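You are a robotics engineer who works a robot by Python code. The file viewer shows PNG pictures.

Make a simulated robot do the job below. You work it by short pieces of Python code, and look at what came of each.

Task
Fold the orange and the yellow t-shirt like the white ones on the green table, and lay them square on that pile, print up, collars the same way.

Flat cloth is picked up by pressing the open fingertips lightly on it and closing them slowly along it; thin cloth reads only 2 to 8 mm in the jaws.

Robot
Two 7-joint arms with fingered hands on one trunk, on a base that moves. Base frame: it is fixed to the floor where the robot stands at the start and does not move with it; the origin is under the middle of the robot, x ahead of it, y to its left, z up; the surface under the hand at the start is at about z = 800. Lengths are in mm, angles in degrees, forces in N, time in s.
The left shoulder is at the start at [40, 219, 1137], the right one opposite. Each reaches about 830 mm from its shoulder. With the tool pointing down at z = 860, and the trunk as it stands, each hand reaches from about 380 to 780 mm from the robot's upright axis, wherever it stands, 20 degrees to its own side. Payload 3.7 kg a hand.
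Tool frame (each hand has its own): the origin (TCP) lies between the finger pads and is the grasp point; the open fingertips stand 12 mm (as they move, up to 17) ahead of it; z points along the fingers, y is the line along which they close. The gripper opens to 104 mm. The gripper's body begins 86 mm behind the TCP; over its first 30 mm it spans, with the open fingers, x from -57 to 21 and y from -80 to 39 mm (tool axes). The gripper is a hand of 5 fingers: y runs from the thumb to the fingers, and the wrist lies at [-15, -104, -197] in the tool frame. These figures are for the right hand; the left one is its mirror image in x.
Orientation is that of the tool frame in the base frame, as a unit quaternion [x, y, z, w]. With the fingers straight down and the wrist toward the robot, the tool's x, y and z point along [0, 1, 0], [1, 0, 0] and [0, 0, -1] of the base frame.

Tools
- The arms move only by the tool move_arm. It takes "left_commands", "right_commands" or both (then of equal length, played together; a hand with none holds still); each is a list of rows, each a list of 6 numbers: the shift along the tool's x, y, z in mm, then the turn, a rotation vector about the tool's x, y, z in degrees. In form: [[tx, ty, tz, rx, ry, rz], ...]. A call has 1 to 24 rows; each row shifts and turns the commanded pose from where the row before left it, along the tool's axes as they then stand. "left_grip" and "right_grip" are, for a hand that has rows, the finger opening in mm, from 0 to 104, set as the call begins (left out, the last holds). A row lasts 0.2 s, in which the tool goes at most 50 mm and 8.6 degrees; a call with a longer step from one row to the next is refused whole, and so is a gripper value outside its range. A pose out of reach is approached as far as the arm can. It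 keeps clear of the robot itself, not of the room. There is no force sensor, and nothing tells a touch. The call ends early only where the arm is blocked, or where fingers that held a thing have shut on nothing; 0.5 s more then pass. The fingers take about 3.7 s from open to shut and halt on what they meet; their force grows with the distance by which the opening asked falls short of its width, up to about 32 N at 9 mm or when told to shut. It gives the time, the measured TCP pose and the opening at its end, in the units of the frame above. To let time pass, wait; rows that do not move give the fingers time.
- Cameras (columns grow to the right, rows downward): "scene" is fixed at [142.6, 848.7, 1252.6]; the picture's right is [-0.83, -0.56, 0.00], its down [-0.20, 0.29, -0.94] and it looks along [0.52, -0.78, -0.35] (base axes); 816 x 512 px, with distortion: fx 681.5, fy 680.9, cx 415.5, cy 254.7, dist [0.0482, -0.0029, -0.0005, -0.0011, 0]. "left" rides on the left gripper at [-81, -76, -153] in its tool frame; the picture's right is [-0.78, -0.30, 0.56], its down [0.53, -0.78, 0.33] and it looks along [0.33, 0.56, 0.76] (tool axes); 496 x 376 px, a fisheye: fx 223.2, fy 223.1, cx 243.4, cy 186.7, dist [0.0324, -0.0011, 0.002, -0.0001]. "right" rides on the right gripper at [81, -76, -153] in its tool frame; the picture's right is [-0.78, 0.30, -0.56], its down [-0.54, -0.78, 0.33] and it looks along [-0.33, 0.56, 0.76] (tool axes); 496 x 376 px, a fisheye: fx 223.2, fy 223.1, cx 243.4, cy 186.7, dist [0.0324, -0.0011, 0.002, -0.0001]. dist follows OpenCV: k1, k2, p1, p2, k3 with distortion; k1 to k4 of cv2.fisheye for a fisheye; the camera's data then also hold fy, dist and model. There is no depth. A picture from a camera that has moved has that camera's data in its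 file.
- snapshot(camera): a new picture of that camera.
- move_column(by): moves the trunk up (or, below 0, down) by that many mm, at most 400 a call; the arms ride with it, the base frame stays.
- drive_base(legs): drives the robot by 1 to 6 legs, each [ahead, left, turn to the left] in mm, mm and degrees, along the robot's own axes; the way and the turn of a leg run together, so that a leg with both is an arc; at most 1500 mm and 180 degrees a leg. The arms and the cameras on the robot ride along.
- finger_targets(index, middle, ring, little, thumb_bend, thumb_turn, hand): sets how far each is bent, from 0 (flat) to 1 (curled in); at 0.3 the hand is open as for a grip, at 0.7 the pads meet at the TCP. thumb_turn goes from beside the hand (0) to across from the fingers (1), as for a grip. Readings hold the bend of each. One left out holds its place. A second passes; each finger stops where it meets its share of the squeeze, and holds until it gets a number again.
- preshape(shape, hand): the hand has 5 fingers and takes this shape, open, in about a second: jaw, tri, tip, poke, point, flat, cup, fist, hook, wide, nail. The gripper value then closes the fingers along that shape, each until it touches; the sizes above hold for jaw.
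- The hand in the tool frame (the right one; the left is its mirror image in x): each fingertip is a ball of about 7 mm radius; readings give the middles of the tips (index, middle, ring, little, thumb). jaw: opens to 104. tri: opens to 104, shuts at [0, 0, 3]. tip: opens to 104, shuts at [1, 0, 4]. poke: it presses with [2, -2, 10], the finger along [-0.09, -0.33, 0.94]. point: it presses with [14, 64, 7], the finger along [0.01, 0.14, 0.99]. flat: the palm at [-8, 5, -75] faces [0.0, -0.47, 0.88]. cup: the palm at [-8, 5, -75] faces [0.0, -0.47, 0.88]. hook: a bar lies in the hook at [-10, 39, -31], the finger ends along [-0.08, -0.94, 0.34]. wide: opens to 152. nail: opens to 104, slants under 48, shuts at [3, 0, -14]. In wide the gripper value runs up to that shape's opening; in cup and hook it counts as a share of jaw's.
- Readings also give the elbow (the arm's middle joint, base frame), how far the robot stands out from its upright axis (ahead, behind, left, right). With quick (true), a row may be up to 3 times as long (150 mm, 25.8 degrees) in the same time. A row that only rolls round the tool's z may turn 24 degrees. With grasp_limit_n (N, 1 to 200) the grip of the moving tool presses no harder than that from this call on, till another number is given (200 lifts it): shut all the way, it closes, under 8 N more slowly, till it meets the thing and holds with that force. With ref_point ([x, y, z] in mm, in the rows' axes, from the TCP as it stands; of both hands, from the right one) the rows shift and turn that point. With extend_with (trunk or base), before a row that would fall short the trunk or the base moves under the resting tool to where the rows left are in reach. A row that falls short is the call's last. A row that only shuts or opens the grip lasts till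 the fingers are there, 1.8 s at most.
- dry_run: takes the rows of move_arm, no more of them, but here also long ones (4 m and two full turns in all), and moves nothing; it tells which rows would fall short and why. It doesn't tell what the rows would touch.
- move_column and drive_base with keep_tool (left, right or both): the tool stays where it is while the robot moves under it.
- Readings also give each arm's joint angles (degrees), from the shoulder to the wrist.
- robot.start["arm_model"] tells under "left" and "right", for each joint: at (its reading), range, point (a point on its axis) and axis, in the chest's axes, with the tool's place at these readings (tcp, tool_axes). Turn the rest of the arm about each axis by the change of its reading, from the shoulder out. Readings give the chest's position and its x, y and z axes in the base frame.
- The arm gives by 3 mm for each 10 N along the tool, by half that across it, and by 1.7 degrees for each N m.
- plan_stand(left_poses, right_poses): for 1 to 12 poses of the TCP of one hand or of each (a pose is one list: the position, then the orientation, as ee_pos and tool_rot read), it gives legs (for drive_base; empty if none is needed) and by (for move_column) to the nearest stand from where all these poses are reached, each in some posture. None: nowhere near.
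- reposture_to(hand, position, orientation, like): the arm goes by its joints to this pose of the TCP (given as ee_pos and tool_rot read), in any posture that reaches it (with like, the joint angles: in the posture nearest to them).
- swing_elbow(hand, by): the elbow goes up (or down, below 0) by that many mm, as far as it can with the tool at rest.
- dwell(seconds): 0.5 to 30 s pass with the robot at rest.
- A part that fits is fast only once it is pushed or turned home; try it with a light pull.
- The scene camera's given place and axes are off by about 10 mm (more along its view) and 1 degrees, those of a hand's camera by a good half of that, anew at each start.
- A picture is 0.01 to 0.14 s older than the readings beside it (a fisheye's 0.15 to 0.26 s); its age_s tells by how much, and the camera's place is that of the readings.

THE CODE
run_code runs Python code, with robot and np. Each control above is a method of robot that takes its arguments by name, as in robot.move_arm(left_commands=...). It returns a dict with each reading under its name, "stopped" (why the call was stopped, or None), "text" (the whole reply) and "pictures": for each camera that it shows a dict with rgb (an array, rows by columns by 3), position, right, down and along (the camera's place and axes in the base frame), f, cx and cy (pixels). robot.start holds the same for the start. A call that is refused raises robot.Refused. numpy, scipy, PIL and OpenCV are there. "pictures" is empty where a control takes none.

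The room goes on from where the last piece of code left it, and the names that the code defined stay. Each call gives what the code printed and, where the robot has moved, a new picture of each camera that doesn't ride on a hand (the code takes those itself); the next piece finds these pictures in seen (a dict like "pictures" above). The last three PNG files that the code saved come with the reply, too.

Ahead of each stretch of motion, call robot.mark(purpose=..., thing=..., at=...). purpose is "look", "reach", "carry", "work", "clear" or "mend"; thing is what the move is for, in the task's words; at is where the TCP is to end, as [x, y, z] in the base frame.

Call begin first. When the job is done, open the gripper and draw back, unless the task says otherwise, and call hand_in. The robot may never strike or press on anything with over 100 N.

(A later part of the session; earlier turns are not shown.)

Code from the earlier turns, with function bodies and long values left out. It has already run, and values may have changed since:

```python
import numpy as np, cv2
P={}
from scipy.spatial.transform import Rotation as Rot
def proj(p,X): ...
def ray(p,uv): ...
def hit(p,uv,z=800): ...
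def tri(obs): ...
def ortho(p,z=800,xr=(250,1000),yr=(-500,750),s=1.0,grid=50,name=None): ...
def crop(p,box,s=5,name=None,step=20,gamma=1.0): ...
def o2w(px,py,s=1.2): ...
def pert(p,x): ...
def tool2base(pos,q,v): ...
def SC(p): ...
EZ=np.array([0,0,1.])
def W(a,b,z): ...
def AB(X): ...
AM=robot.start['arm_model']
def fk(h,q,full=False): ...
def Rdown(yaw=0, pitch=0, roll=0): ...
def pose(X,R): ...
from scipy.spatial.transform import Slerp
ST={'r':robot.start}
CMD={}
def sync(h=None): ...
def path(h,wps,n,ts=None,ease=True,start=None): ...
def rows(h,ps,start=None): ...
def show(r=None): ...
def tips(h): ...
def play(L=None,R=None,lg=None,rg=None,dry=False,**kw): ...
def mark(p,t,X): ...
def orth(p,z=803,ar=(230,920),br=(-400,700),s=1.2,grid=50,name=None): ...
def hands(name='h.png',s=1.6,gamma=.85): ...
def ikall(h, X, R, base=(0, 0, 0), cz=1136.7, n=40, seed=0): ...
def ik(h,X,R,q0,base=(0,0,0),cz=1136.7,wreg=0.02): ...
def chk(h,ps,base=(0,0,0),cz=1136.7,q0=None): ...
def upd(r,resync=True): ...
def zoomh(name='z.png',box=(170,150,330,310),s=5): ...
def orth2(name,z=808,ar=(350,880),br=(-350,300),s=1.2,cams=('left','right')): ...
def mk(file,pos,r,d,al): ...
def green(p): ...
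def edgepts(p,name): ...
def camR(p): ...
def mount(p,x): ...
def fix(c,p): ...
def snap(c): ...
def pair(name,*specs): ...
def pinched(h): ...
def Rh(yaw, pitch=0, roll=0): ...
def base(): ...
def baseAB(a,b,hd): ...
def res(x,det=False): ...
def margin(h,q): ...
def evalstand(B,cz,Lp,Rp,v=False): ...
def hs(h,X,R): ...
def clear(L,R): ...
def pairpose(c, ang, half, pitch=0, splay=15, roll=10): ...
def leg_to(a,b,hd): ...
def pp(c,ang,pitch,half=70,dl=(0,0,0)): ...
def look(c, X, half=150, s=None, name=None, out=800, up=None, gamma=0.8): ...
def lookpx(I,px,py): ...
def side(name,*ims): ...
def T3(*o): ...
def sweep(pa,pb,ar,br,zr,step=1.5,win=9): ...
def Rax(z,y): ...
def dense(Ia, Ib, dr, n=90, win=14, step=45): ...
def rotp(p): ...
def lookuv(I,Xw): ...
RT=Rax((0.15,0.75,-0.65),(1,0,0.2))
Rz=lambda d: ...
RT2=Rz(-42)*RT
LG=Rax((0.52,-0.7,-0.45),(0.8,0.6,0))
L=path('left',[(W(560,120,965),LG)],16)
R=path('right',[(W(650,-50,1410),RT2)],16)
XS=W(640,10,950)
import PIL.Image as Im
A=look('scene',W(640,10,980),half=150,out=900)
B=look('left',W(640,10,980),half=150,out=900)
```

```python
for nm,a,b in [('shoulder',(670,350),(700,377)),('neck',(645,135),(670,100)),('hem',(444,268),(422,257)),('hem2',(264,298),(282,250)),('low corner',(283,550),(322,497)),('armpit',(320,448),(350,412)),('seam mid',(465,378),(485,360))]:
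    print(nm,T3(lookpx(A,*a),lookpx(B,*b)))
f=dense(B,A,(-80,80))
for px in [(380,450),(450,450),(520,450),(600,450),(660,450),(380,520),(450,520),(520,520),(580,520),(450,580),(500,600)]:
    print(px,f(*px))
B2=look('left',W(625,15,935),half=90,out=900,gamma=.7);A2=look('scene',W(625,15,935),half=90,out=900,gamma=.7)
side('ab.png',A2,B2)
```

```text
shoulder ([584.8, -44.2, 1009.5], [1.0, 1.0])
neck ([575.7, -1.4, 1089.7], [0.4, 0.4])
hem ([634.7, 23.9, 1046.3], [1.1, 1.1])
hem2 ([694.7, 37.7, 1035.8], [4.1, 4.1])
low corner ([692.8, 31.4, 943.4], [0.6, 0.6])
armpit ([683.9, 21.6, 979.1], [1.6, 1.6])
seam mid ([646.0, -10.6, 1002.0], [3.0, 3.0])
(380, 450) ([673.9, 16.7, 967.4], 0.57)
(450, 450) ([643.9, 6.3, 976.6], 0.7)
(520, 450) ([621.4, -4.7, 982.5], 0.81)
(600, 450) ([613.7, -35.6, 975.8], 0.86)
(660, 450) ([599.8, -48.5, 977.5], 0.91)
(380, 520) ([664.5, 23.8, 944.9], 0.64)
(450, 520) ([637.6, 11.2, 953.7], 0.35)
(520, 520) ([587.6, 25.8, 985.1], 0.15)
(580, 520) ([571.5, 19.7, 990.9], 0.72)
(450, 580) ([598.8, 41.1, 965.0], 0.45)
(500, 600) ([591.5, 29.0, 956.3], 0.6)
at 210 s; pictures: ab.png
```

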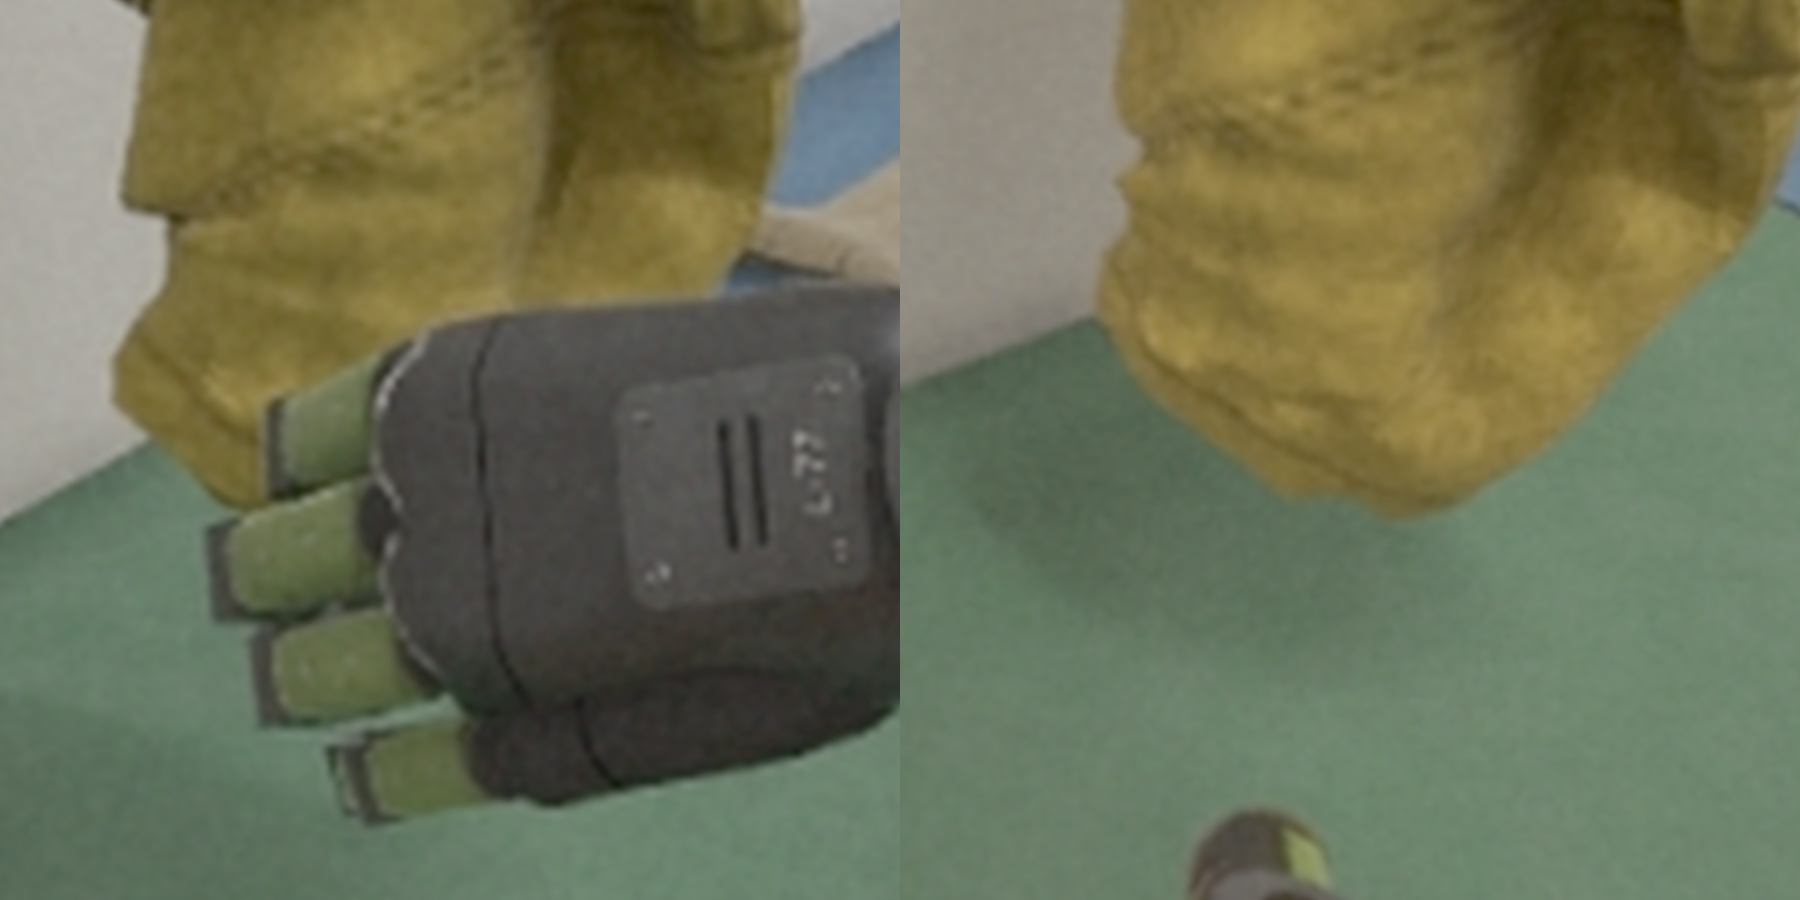

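```python
n=W(-.57,.82,0)
def onplane(o,n,d):
    p,uv=o;r=ray(p,uv);return p['position']+r*(d-n@p['position'])/(n@r)
for px in [(200,300),(390,495),(500,517),(600,480),(700,395),(830,255)]:
    print(px,[AB(onplane(lookpx(B2,*px),n,d)).tolist() for d in (-360,-380)])
LT=Rax((0.15,-0.75,-0.65),(1,0,0.2))
Bs=base();cz=1229.9
def LA(az,pit):
    a,p=np.radians([az,pit]);return Rax((np.cos(a)*np.cos(p),np.sin(a)*np.cos(p),-np.sin(p)),(-np.sin(a),np.cos(a),0))
for az,pit,b in [(0,20,-15),(0,10,-15),(-15,15,-15),(-15,15,80),(-30,15,40),(10,20,80)]:
    print(az,pit,b)
    for q0 in ([51.5,55.9,-88.3,126.3,162.9,59,-17.2],[51.5,55.9,-88.3,126.3,-17,-59,162]):
        chk('left',[(W(630,b,925),LA(az,pit))],Bs,cz,q0)
print('T')
for q0 in ([51.5,55.9,-88.3,126.3,162.9,59,-17.2],[60,30,-70,100,45,-80,55]):
    chk('left',[(W(700,230,1330),LT),(W(800,230,1300),LT),(W(550,230,1000),LT),(W(340,230,840),LT)],Bs,cz,q0)
```

```text
(200, 300) [[683.3, 36.0, 950.2], [703.5, 25.6, 936.7]]
(390, 495) [[649.5, 12.4, 906.3], [666.7, 0.0, 888.9]]
(500, 517) [[628.5, -2.1, 905.9], [643.9, -15.8, 888.4]]
(600, 480) [[610.9, -14.4, 921.2], [624.8, -29.1, 905.1]]
(700, 395) [[595.9, -24.8, 946.7], [608.5, -40.5, 932.9]]
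(830, 255) [[580.1, -35.8, 981.0], [591.2, -52.5, 970.3]]
0 20 -15
left [630. -15. 925.] [ 32. -13. -60.  66. 127. 100. -13.] err 0.0 elbow [288. 132. 979.]
left [630. -15. 925.] [ 29. -15. -55.  66. -59. -96. 164.] err 0.0 elbow [274. 123. 973.]
0 10 -15
left [630. -15. 925.] [ 33. -13. -64.  61. 123.  99.  -2.] err 0.0 elbow [288. 133. 978.]
left [630. -15. 925.] [ 19. -23. -38.  61. -87. -81. 172.] err 1.6 elbow [223.  86. 964.]
-15 15 -15
left [630. -15. 925.] [ 30.  -1. -66.  80. 129.  89. -13.] err 0.0 elbow [284. 197. 962.]
left [630. -15. 925.] [ 21.  -7. -53.  80. -63. -79. 161.] err 0.0 elbow [240. 170. 943.]
-15 15 80
left [630.  80. 925.] [ 25.  13. -60.  94. 131.  84. -16.] err 0.0 elbow [260. 278. 953.]
left [630.  80. 925.] [ 15.   6. -46.  94. -59. -74. 157.] err 0.0 elbow [216. 242. 930.]
-30 15 40
left [630.  40. 925.] [ 28.  18. -65.  97. 136.  73. -16.] err 0.0 elbow [269. 304. 964.]
left [630.  40. 925.] [ 19.  13. -52.  97. -50. -64. 156.] err 0.0 elbow [229. 277. 939.]
10 20 80
left [630.  80. 925.] [ 26.  -8. -47.  75. 118.  99. -18.] err 0.0 elbow [264. 160. 956.]
left [630.  80. 925.] [ 23. -10. -43.  75. -66. -96. 160.] err 0.0 elbow [253. 150. 953.]
T
left [ 700.  230. 1330.] [115.  53. -94.  71. 125. -47.  27.] err 0.0 elbow [ 307.  461. 1320.]
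left [ 800.  230. 1300.] [102.  30. -73.  29. 120. -59.   7.] err 0.0 elbow [ 395.  361. 1297.]
left [ 550.  230. 1000.] [ 59.  80. -82. 113. 117.  -6.  10.] err 0.0 elbow [ 186.  530. 1194.]
left [340. 230. 840.] [ 25.  83. -99. 118.  76.  37.  24.] err 0.0 elbow [ 142.  535. 1178.]
left [ 700.  230. 1330.] [ 84.  42. -34.  71.  85. -73.  35.] err 0.0 elbow [ 363.  423. 1221.]
left [ 800.  230. 1300.] [ 94.  25. -36.  29.  85. -68.   9.] err 0.0 elbow [ 408.  343. 1271.]
left [ 550.  230. 1000.] [ 33.  78. -53. 113. 101. -11.  23.] err 0.0 elbow [ 175.  528. 1168.]
left [340. 230. 840.] [  4.  83. -76. 118.  74.  34.  25.] err 0.0 elbow [ 129.  535. 1174.]
at 210 s; pictures: none, as the robot has not moved
```

```python
LP=LA(12,15)
XL=W(555,48,935)
L=path('left',[(W(538,88,950),LA(-20,21)),(XL,LP)],11)
R=path('right',[(W(650,30,1410),CMD['right'][1])],11)
print(clear(L,R))
chk('left',[L[5],L[-1],(W(625,66,915),LP)],Bs,cz)
play(L,R,dry=True)
play(L+path('left',[(W(625,66,915),LP)],4,start=L[-1]),dry=True)
```

```text
[363, 361, 359, 357, 353, 350, 348, 347, 347, 349, 349]
left [537.9  84.2 948.4] [ 15.  17. -60. 115. 128.  94. -29.] err 0.0 elbow [205. 297. 935.]
left [555.  48. 935.] [ 14. -14. -48.  81. 101. 102. -17.] err 0.0 elbow [202. 131. 939.]
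left [625.  66. 915.] [ 25. -12. -47.  67. 112.  98. -10.] err 0.0 elbow [258. 139. 959.]
left_commands 11 max step 10.7 7.0
right_commands 11 max step 8.4 0.0
every row is in reach
left fingertips at the last pose, as now bent (base frame): [[546.0, 127.0, 939.0], [542.0, 125.0, 923.0], [535.0, 124.0, 908.0], [519.0, 120.0, 897.0], [561.0, 70.0, 934.0]]
right fingertips at the last pose, as now bent (base frame): [[652.0, 91.0, 1413.0], [644.0, 83.0, 1400.0], [636.0, 72.0, 1391.0], [627.0, 54.0, 1387.0], [641.0, 95.0, 1406.0]]
left_commands 15 max step 25.9 7.0
every row is in reach
left fingertips at the last pose, as now bent (base frame): [[614.0, 151.0, 919.0], [610.0, 150.0, 903.0], [603.0, 148.0, 888.0], [587.0, 145.0, 877.0], [629.0, 94.0, 914.0]]
at 210 s; pictures: scene
```

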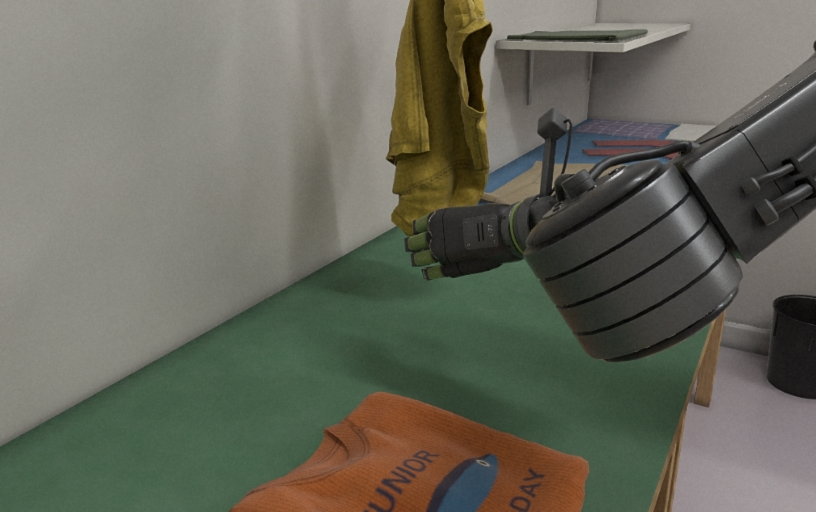

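```python
mark('reach','yellow t-shirt, second sleeve',XL)
play(L,R,lg=48)
for c in ['scene','left','right']: snap(c)
hands('h.png')
A=look('scene',W(630,70,950),half=120,out=900,gamma=.7); B=look('left',W(630,70,950),half=120,out=900,gamma=.7)
side('ab.png',A,B)
print(pinched('right'))
```

```text
t 212.9 stopped: None base [74.6, 10.2, 4.6] chest [79.4, 8.9, 1229.9] out [590.0, 290.0, 280.0, 330.0]
left [555.3  47.8 934.5] err [ 0.3 -0.2 -0.5] rot err [ 0.1 -0.2  0.2] w 47.3 q [23.8, -6.8, -62.5, 81.6, 117.2, 115.3, -12.7] elb [251.7 166.3 948.1]
right [ 649.8   30.3 1410.4] err [-0.2  0.3  0.4] rot err [0.1 0.1 0.1] w 0.0 q [123.3, 12.1, -80.5, 83.4, 56.4, -89.3, 122.8] elb [ 377.  -265.6 1405.2]
(np.float64(11.0), np.float64(7.3))
at 216 s; pictures: scene, h.png, ab.png
```

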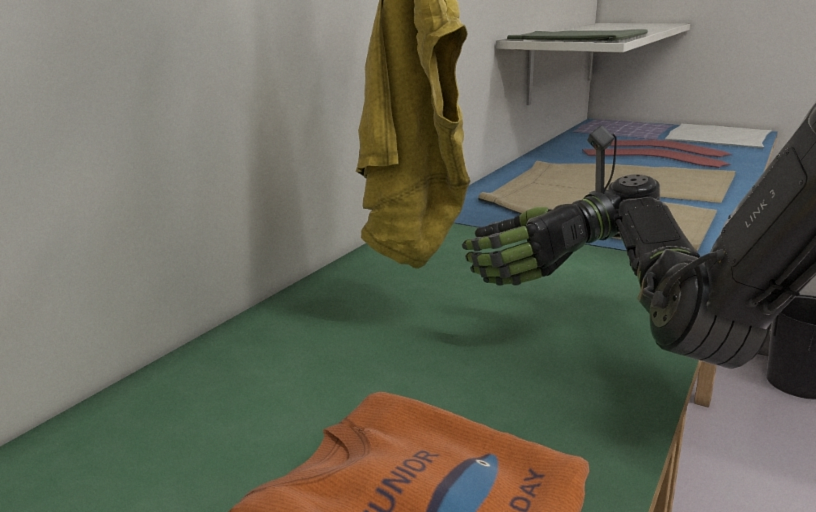

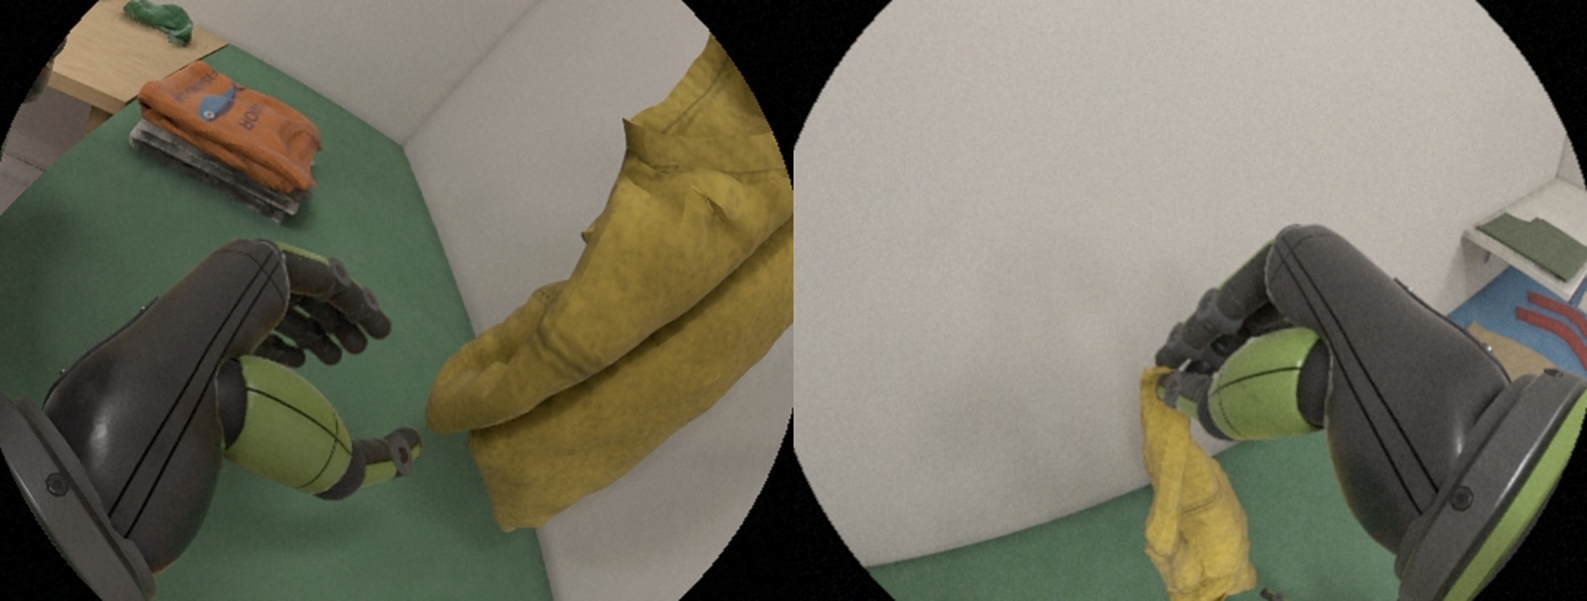

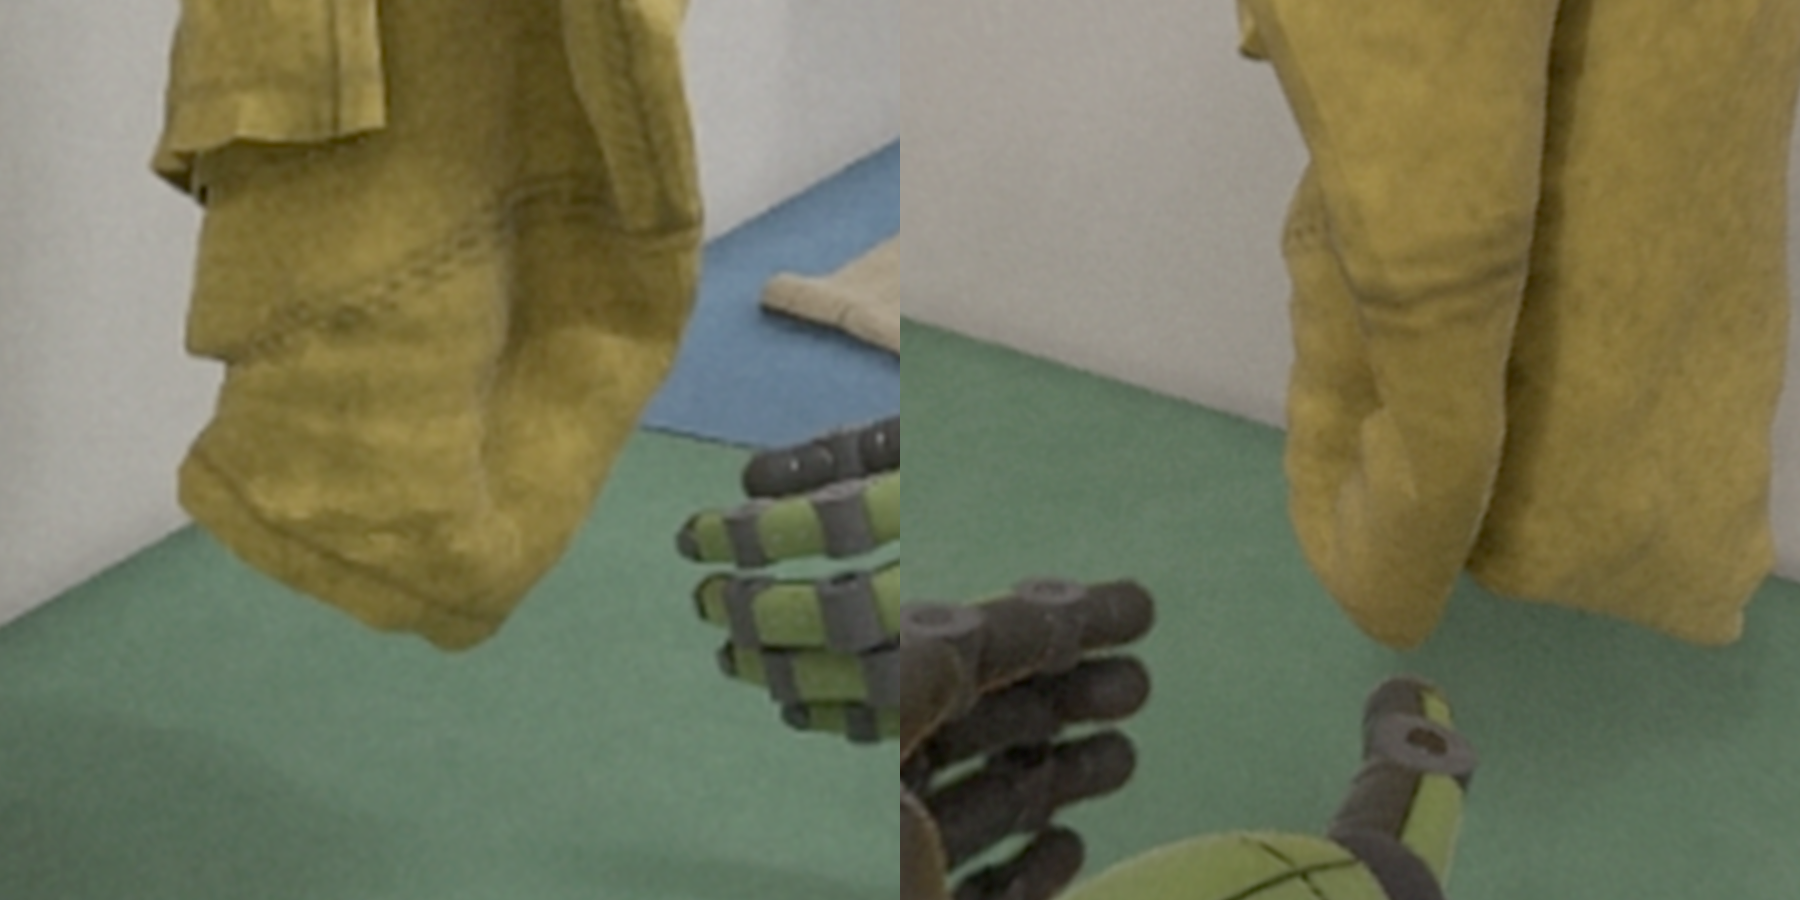

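```python
old={c:P[c]['rgb'].astype(int) for c in ['scene','left']}
for c in ['scene','left','right']: snap(c)
for c in old: print(c,(np.abs(old[c]-P[c]['rgb']).mean(2)>20).sum())
A=look('scene',W(630,70,950),half=120,out=900,gamma=.7); B=look('left',W(630,70,950),half=120,out=900,gamma=.7)
side('ab.png',A,B)
print('tip',T3(lookpx(A,478,645),lookpx(B,500,648)))
print('shoulder',T3(lookpx(A,670,232),lookpx(B,470,302)))
r=ST['r'];tp=tool2base(r['left_ee_pos'],r['left_tool_rot'],r['left_fingertips'])
for t in tp: print(AB(t),np.round(lookuv(A,t)),np.round(lookuv(B,t)))
```

```text
scene 1831
left 5104
tip ([630.9, 53.7, 888.8], [1.3, 1.3])
shoulder ([582.6, 35.3, 1007.6], [0.4, 0.4])
[555.   79.4 939. ] [688. 547.] [222. 615.]
[549.3  78.5 923. ] [708. 608.] [214. 691.]
[543.2  76.8 908.8] [731. 662.] [206. 762.]
[526.2  74.9 897.1] [793. 714.] [157. 861.]
[564.1  17.1 933.5] [755. 490.] [498. 722.]
at 216 s; pictures: ab.png
```

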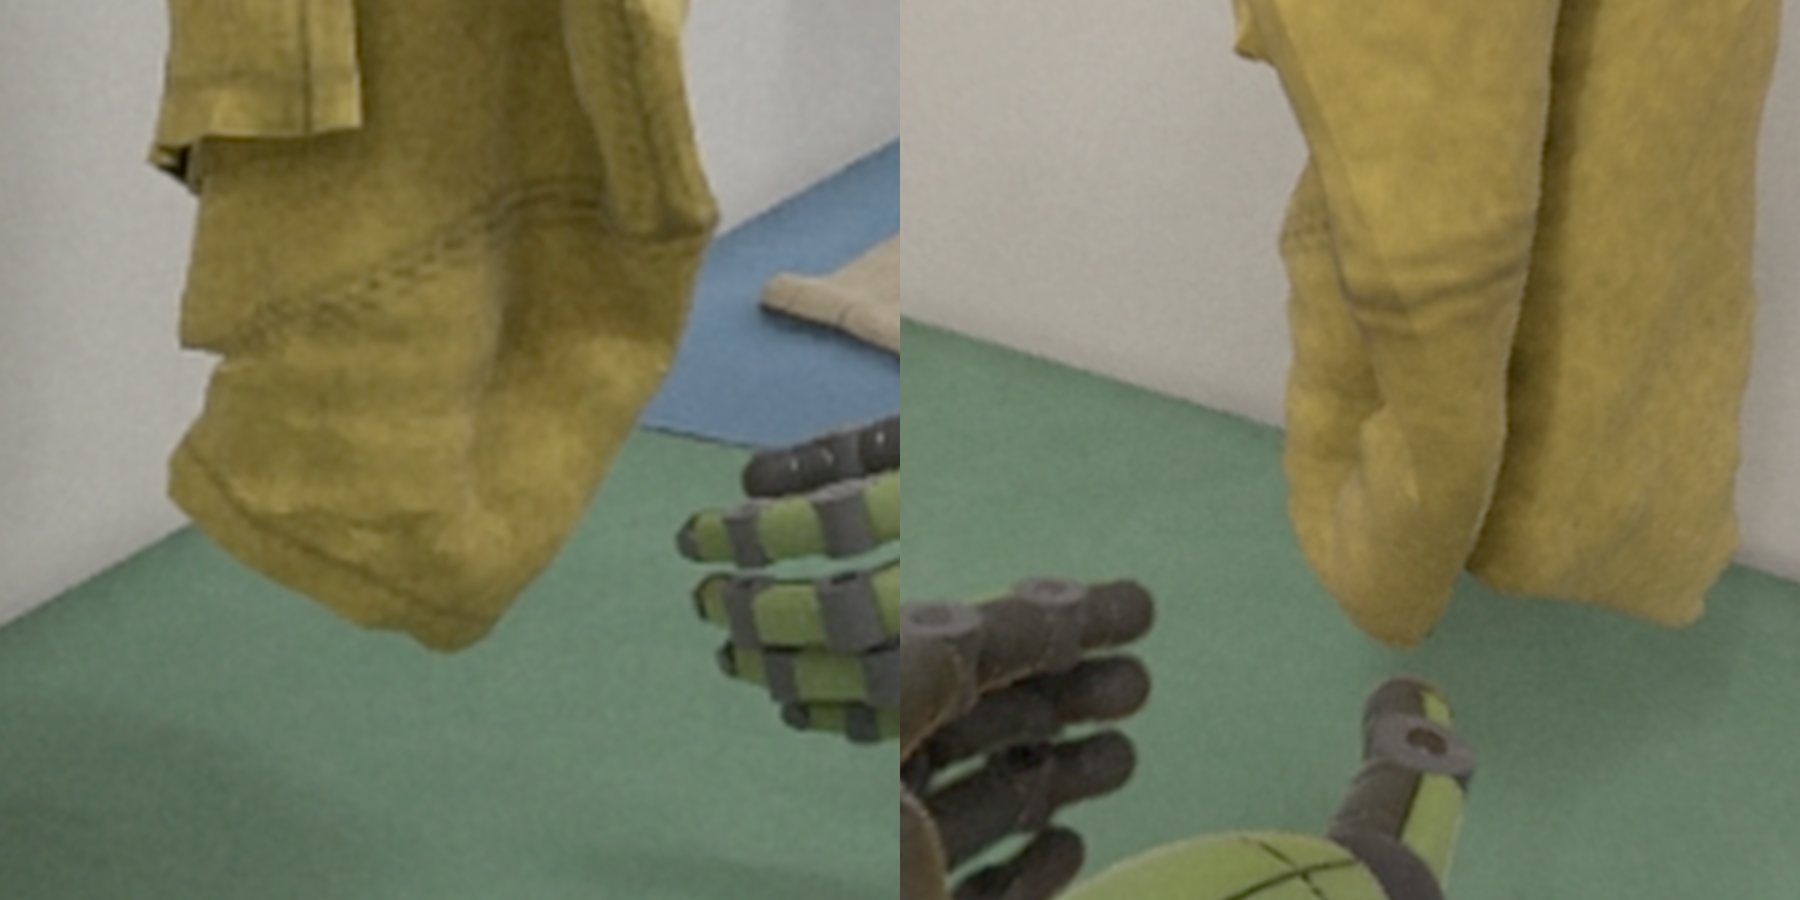

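```python
for px in [(790,625),(835,550),(570,572),(680,595)]:
    p,uv=lookpx(B,*px);d=ray(p,uv)
    print(px)
    for t in range(160,380,25):
        X=p['position']+d*t;print('  ',t,AB(X),np.round(lookuv(A,X)),np.round(lookuv(B2,X-W(0,80,0))))
look('right',W(620,20,1000),half=200,out=900,name='c.png');
```

```text
(790, 625)
   160 [585.4 -26.6 960.2] [753. 344.] [1005.  228.]
   185 [605.9 -24.2 946.1] [683. 382.] [905. 252.]
   210 [626.4 -21.7 932. ] [614. 420.] [818. 274.]
   235 [647.  -19.3 918. ] [547. 457.] [740. 293.]
   260 [667.5 -16.9 903.9] [482. 493.] [671. 310.]
   285 [688.  -14.4 889.8] [418. 528.] [608. 325.]
   310 [708.5 -12.  875.7] [355. 563.] [552. 339.]
   335 [729.   -9.6 861.7] [294. 596.] [500. 351.]
   360 [749.6  -7.1 847.6] [235. 629.] [454. 363.]
(835, 550)
   160 [593.2 -30.2 972.1] [734. 296.] [996. 160.]
   185 [614.9 -28.3 959.9] [662. 328.] [896. 179.]
   210 [636.7 -26.4 947.7] [591. 359.] [807. 195.]
   235 [658.4 -24.5 935.5] [521. 390.] [729. 210.]
   260 [680.1 -22.6 923.3] [454. 419.] [659. 223.]
   285 [701.9 -20.7 911.1] [388. 448.] [595. 235.]
   310 [723.6 -18.8 898.9] [324. 476.] [538. 245.]
   335 [745.3 -17.  886.7] [261. 504.] [486. 255.]
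   360 [767.1 -15.1 874.5] [199. 531.] [439. 264.]
(570, 572)
   160 [577.   10.3 962.3] [726. 376.] [937. 291.]
   185 [596.2  18.5 948.6] [648. 421.] [821. 324.]
   210 [615.4  26.7 934.8] [572. 465.] [718. 353.]
   235 [634.6  34.9 921.1] [496. 509.] [625. 379.]
   260 [653.8  43.1 907.3] [422. 553.] [541. 402.]
   285 [673.   51.3 893.6] [349. 595.] [465. 424.]
   310 [692.2  59.6 879.9] [276. 637.] [395. 443.]
   335 [711.4  67.8 866.1] [205. 679.] [331. 461.]
   360 [730.6  76.  852.4] [134. 720.] [273. 478.]
(680, 595)
   160 [582.5  -8.4 961.1] [735. 359.] [967. 256.]
   185 [602.6  -3.1 947.1] [661. 401.] [860. 284.]
   210 [622.7   2.2 933.2] [588. 442.] [765. 308.]
   235 [642.8   7.5 919.3] [517. 482.] [681. 330.]
   260 [662.8  12.7 905.3] [447. 521.] [605. 350.]
   285 [682.9  18.  891.4] [378. 560.] [536. 368.]
   310 [703.   23.3 877.5] [310. 598.] [474. 384.]
   335 [723.1  28.6 863.6] [244. 635.] [417. 399.]
   360 [743.2  33.9 849.6] [179. 672.] [365. 412.]
at 216 s; pictures: c.png
```

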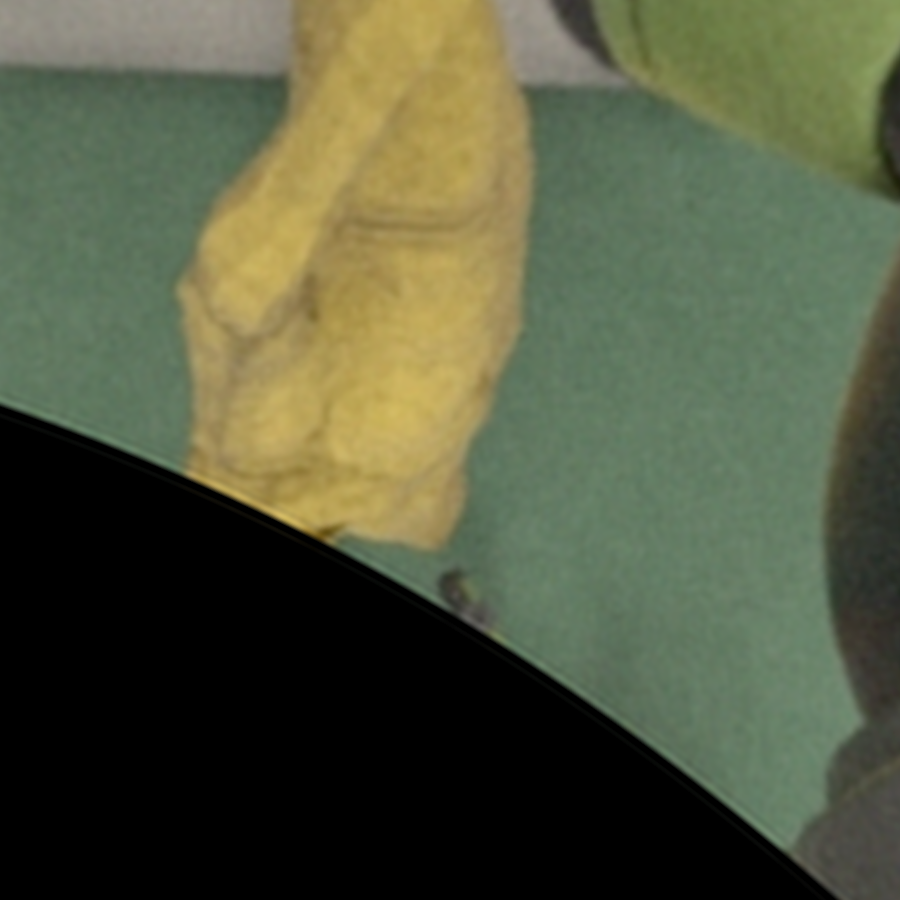

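```python
print('G',T3(lookpx(A,465,582),lookpx(B,485,575)))
LP2=LA(17,15)
G=W(628,57,908)
L=path('left',[(W(597,46,916),LA(14,15)),(G,LP2)],6)
play(L,dry=True)
mark('reach','yellow t-shirt, second sleeve',G)
play(L,lg=42)
for c in ['scene','left']: snap(c)
hands('h.png')
A=look('scene',G+W(0,0,20),half=90,out=800,gamma=.7); B=look('left',G+W(0,0,20),half=90,out=800,gamma=.7)
side('ab.png',A,B)
```

```text
G ([631.9, 60.2, 910.2], [2.1, 2.1])
left_commands 6 max step 16.7 1.4
every row is in reach
left fingertips at the last pose, as now bent (base frame): [[615.0, 144.0, 912.0], [611.0, 142.0, 896.0], [604.0, 139.0, 881.0], [588.0, 135.0, 870.0], [636.0, 84.0, 907.0]]
t 218.0 stopped: None base [74.6, 10.2, 4.6] chest [80.2, 8.8, 1229.4] out [590.0, 290.0, 280.0, 330.0]
left [628.4  56.7 907.4] err [ 0.4 -0.3 -0.6] rot err [-0.1 -0.1  0. ] w 41.4 q [39.5, -10.1, -68.7, 56.9, 139.2, 113.5, 3.8] elb [319.4 147.2 996.1]
right [ 650.4   29.6 1410.7] err [ 0.4 -0.4  0.7] rot err [0.1 0.1 0.1] w 0.0 q [123.3, 12.1, -80.5, 83.3, 56.4, -89.3, 122.7] elb [ 377.  -265.6 1405.2]
at 218 s; pictures: scene, h.png, ab.png
```

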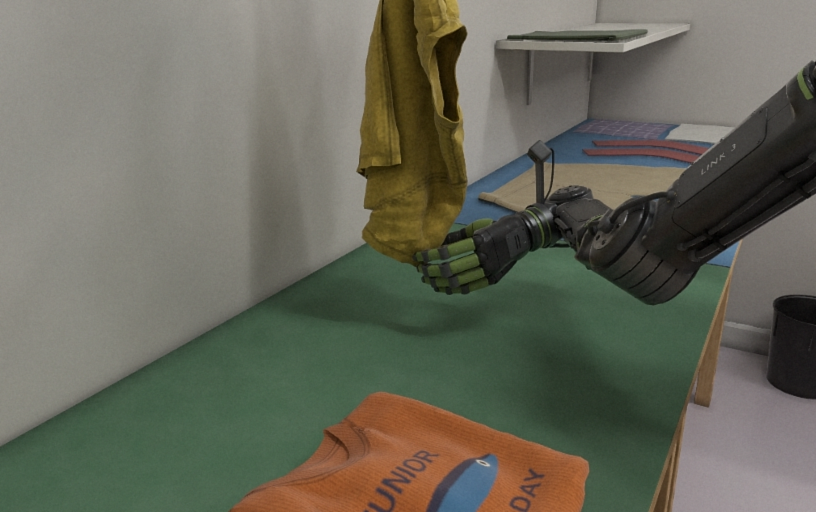

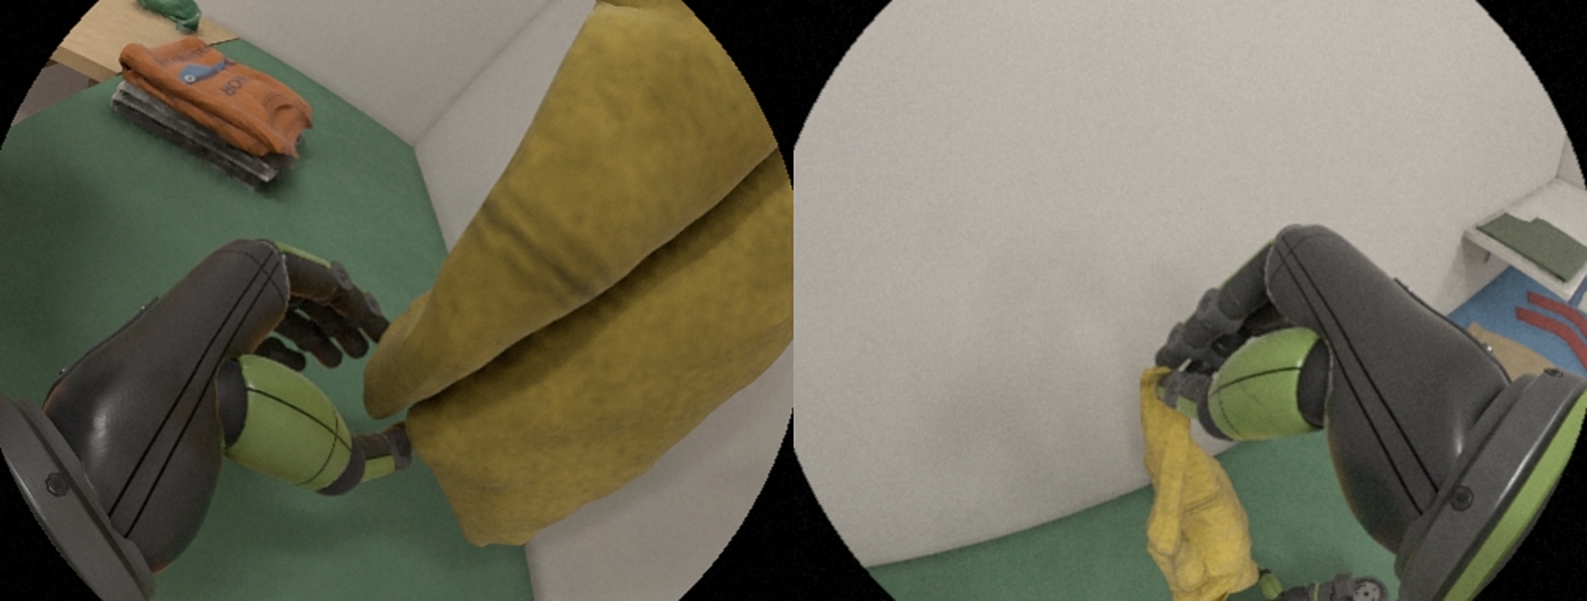

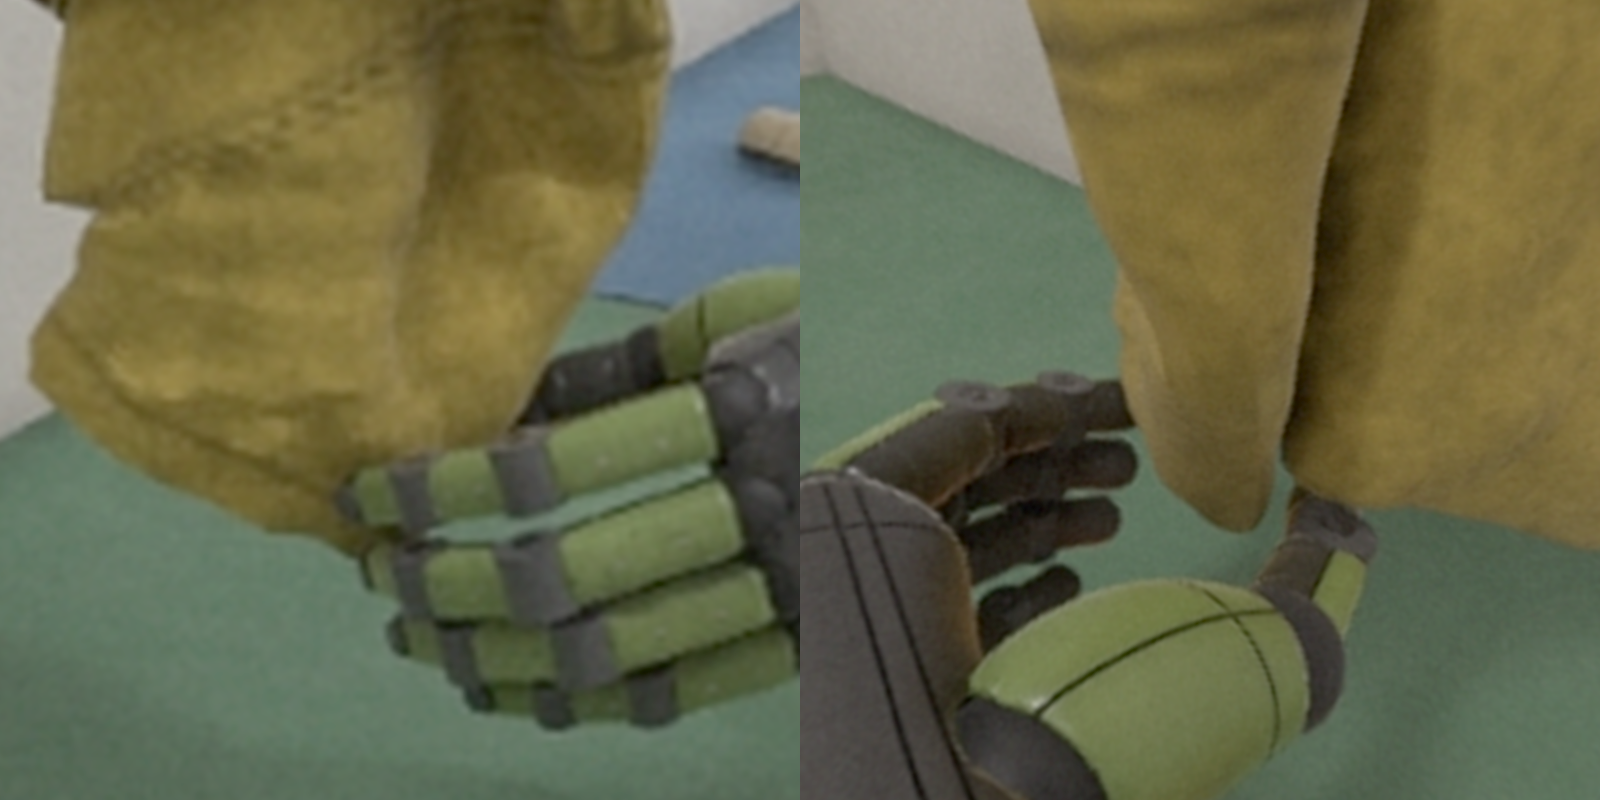

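```python
Bprev=(p,uv)  # last used ray holder has the earlier camera
pprev=p
Bo=look(pprev,W(630,70,950),half=120,out=900,gamma=.7)
print('fold left corner',T3(lookpx(Bo,572,572),lookpx(B,490,475)))
print('fold right corner',T3(lookpx(Bo,790,625),(P['left'],np.array([480,545])/1.6)))
print('tip',T3(lookpx(Bo,500,648),lookpx(B,440,530)))
f=dense(look('left',W(620,10,950),half=70,out=800),Bo,(-60,90))
I=look('left',W(620,10,950),half=70,out=800,name='c.png')
for px in [(x,y) for y in (400,500,560) for x in (350,450,550)]: print(px,f(*px))
tips('left')
```

```text
fold left corner ([626.6, 29.7, 925.8], [1.7, 1.7])
fold right corner ([774.7, -7.2, 831.1], [3.1, 3.1])
tip ([643.0, 58.2, 878.2], [2.1, 2.1])
(350, 400) ([625.6, 24.9, 940.4], 0.76)
(450, 400) ([646.8, 13.7, 931.3], 0.5)
(550, 400) ([667.8, -2.6, 924.3], 0.42)
(350, 500) ([579.7, -8.3, 968.9], 0.24)
(450, 500) ([622.6, 0.6, 928.2], 0.28)
(550, 500) ([688.9, -1.0, 873.3], 0.17)
(350, 560) ([592.5, 2.0, 939.8], 0.25)
(450, 560) ([638.1, 7.1, 891.3], 0.14)
(550, 560) ([680.7, -6.5, 857.1], 0.67)
left tool [[-5.8, 28.2, 4.2], [11.5, 28.1, 4.4], [27.0, 28.9, 0.3], [42.4, 29.9, -12.5], [-0.7, -28.0, 2.7]] bend [0.54, 0.54, 0.53, 0.54, 0.54, 1.0]
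   ab [[625.5, 85.3, 911.9], [621.4, 83.9, 895.1], [613.6, 82.3, 881.2], [597.7, 78.4, 869.6], [639.3, 30.7, 907.5]]
at 218 s; pictures: c.png
```

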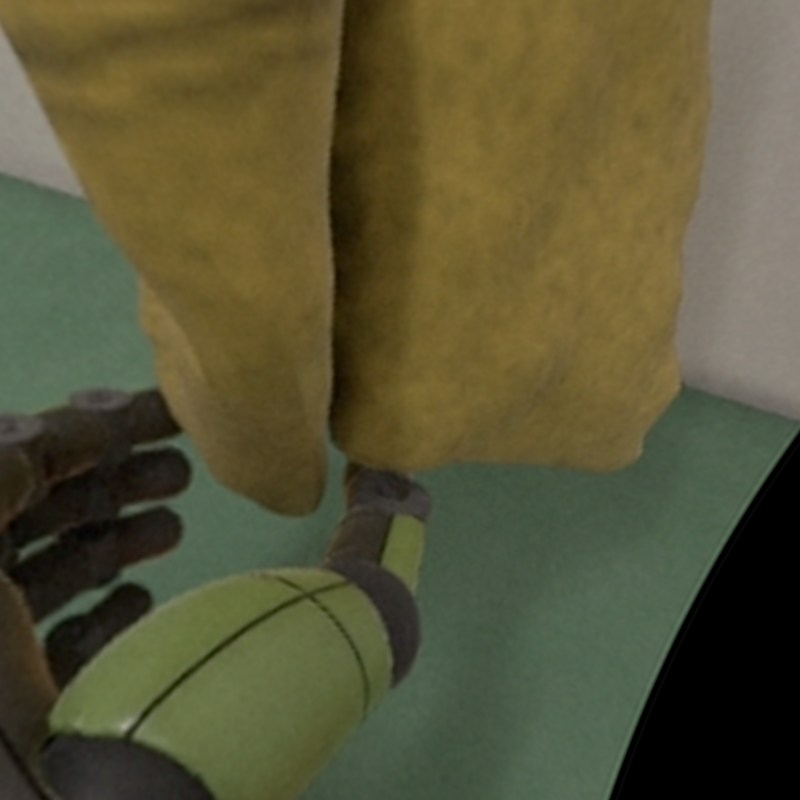

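```python
G2=G+W(-3,9,-2)
L=path('left',[(G2,LP2)],4,ease=False)+[(G2,LP2)]*5
mark('reach','yellow t-shirt, second sleeve',G2)
play(L,lg=0,grasp_limit_n=12)
tips('left');print(pinched('left'),pinched('right'))
for c in ['scene','left']: snap(c)
A=look('scene',G+W(0,0,20),half=90,out=800,gamma=.7); B=look('left',G+W(0,0,20),half=90,out=800,gamma=.7)
side('ab.png',A,B)
```

```text
t 220.2 stopped: None base [74.6, 10.2, 4.6] chest [80.1, 9.0, 1229.5] out [590.0, 290.0, 280.0, 330.0]
left [625.4  66.1 905.5] err [ 0.4  0.1 -0.5] rot err [-0.1 -0.1  0. ] w 0.0 q [40.4, -7.6, -71.8, 59.6, 142.8, 115.1, 5.0] elb [324.7 159.9 996.9]
right [ 650.2   29.9 1410.7] err [ 0.2 -0.1  0.7] rot err [0.1 0.1 0.1] w 0.0 q [123.3, 12.1, -80.5, 83.3, 56.4, -89.4, 122.7] elb [ 377.  -265.6 1405.2]
left tool [[-7.0, 3.8, 5.0], [10.7, 2.8, 4.7], [27.6, -0.3, -0.7], [42.2, 2.0, -12.1], [0.0, -9.1, 3.7]] bend [0.69, 0.71, 0.72, 0.72, 0.7, 1.0]
   ab [[630.7, 71.7, 911.0], [626.3, 69.2, 893.9], [618.1, 63.4, 879.0], [603.3, 61.3, 867.8], [631.5, 58.4, 904.6]]
(np.float64(12.899999999999999), np.float64(11.899999999999999)) (np.float64(11.0), np.float64(7.3))
at 221 s; pictures: scene, ab.png
```

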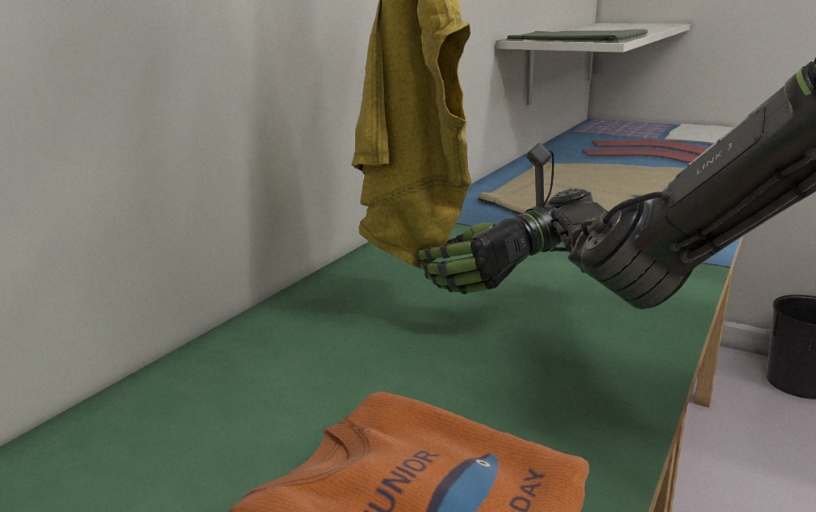

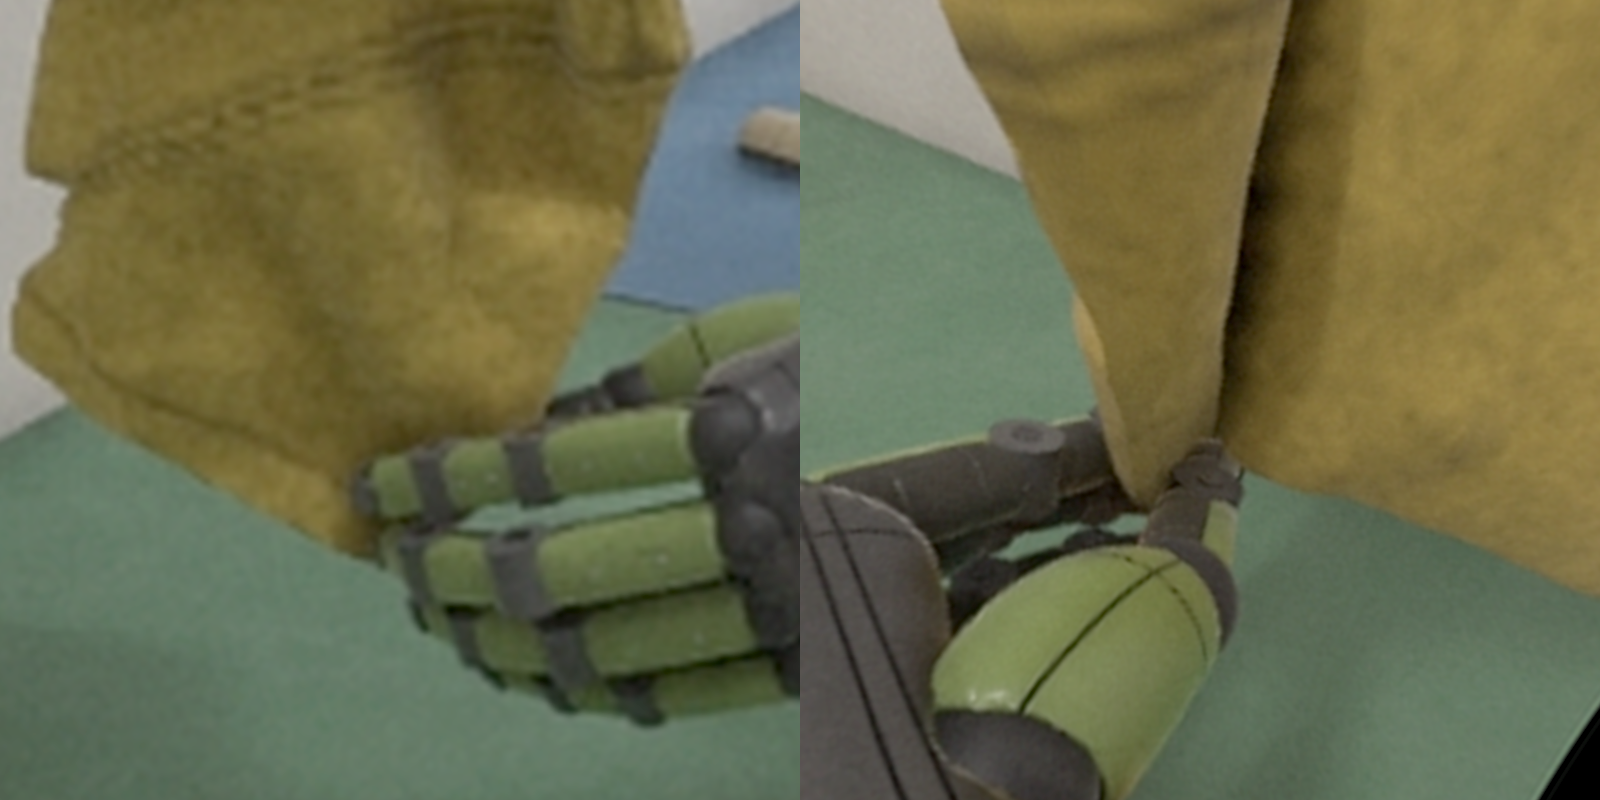

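```python
LT2=Rax((0.3,-0.45,-0.8),(1,0,0.3))
sl=Slerp([0,1],Rot.concatenate([LP2,LT2]));sr=Slerp([0,1],Rot.concatenate([CMD['right'][1],RT]))
print(np.degrees((LP2.inv()*LT2).magnitude()))
Lw=[(W(640,160,975),sl(.3)),(W(660,235,1130),sl(.65)),(W(680,235,1365),LT2)]
Rw=[(W(655,-35,1425),sr(.3)),(W(665,-140,1425),sr(.65)),(W(680,-245,1365),RT)]
ts=[.3,.62,1]
L=path('left',Lw,20,ts);R=path('right',Rw,20,ts)
print([round(np.linalg.norm(l[0]-r[0])) for l,r in zip(L,R)]);print(clear(L,R))
chk('left',L[1::2],Bs,cz);chk('right',R[3::4],Bs,cz)
play(L,R,dry=True)
```

```text
105.87220115487983
[506, 505, 502, 499, 496, 491, 487, 484, 482, 481, 480, 478, 472, 467, 463, 461, 463, 468, 475, 480]
[341, 339, 336, 333, 330, 328, 328, 331, 336, 346, 356, 366, 373, 382, 393, 408, 427, 444, 450, 455]
left [628.4  91.1 916.6] [ 25.  -7. -48.  72. 114.  98. -15.] err 0.0 elbow [260. 168. 952.]
left [633.8 125.7 940.6] [ 18.   0. -42.  88. 112.  86. -32.] err 0.0 elbow [228. 209. 934.]
left [639.4 157.1 971.7] [ 14.   7. -35. 102. 120.  75. -48.] err 0.0 elbow [210. 247. 928.]
left [ 645.9  189.2 1012.8] [ 12.  11. -24. 113. 136.  64. -71.] err 0.0 elbow [202. 275. 929.]
left [ 653.3  219.9 1067.2] [ 17.  18. -15. 120. 162.  64. -93.] err 0.0 elbow [225. 316. 947.]
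left [ 659.7  234.9 1126.5] [  33.  -23.   17.  121.  164.   72. -157.] err 28.2 elbow [292. 103. 994.]
left [ 664.9  235.4 1187.2] [  52.  -23.   25.  116.  164.   90. -172.] err 31.9 elbow [ 362.  104. 1066.]
left [ 670.5  235.5 1252.7] [  66.  -18.   25.  108.  164.  101. -172.] err 41.9 elbow [ 400.  128. 1122.]
left [ 676.4  235.3 1322.7] [  81.  -14.   26.   92.  164.  109. -172.] err 56.2 elbow [ 426.  154. 1202.]
left [ 680.  235. 1365.] [  91.  -11.   28.   79.  164.  110. -172.] err 64.3 elbow [ 429.  169. 1257.]
right [ 652.6   -5.8 1421.9] [123.  21. -81.  86.  62. -80. 114.] err 0.0 elbow [ 364. -313. 1399.]
right [ 657.5  -64.3 1425. ] [120.  33. -77.  88.  69. -71.  98.] err 0.0 elbow [ 351. -372. 1372.]
right [ 664.8 -138.  1425. ] [114.  42. -70.  83.  82. -64.  74.] err 0.0 elbow [ 335. -416. 1339.]
right [ 672.9 -200.4 1403. ] [107.  47. -64.  75.  95. -64.  51.] err 0.0 elbow [ 327. -438. 1307.]
right [ 680. -245. 1365.] [100.  49. -58.  68. 103. -66.  33.] err 0.0 elbow [ 325. -448. 1278.]
left_commands 20 max step 35.7 6.3
right_commands 20 max step 19.1 2.5
left hand would fall short: row 11, 12, 13, 14, 15, 16, 17, 18, 19, 20 (row 11: joint 5 at its end (1 is at the shoulder); short by 22.0 mm and 5.0 degrees; another posture of the arm reaches the last pose; with extend_with the robot looks for a place from which the rows are in reach)
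left fingertips at the last pose, as now bent (base frame): [[664.0, 289.0, 1365.0], [662.0, 303.0, 1358.0], [659.0, 320.0, 1353.0], [657.0, 339.0, 1357.0], [650.0, 294.0, 1358.0]]
right fingertips at the last pose, as now bent (base frame): [[702.0, -176.0, 1368.0], [701.0, -188.0, 1355.0], [703.0, -201.0, 1346.0], [708.0, -220.0, 1342.0], [691.0, -181.0, 1361.0]]
at 221 s; pictures: scene
```

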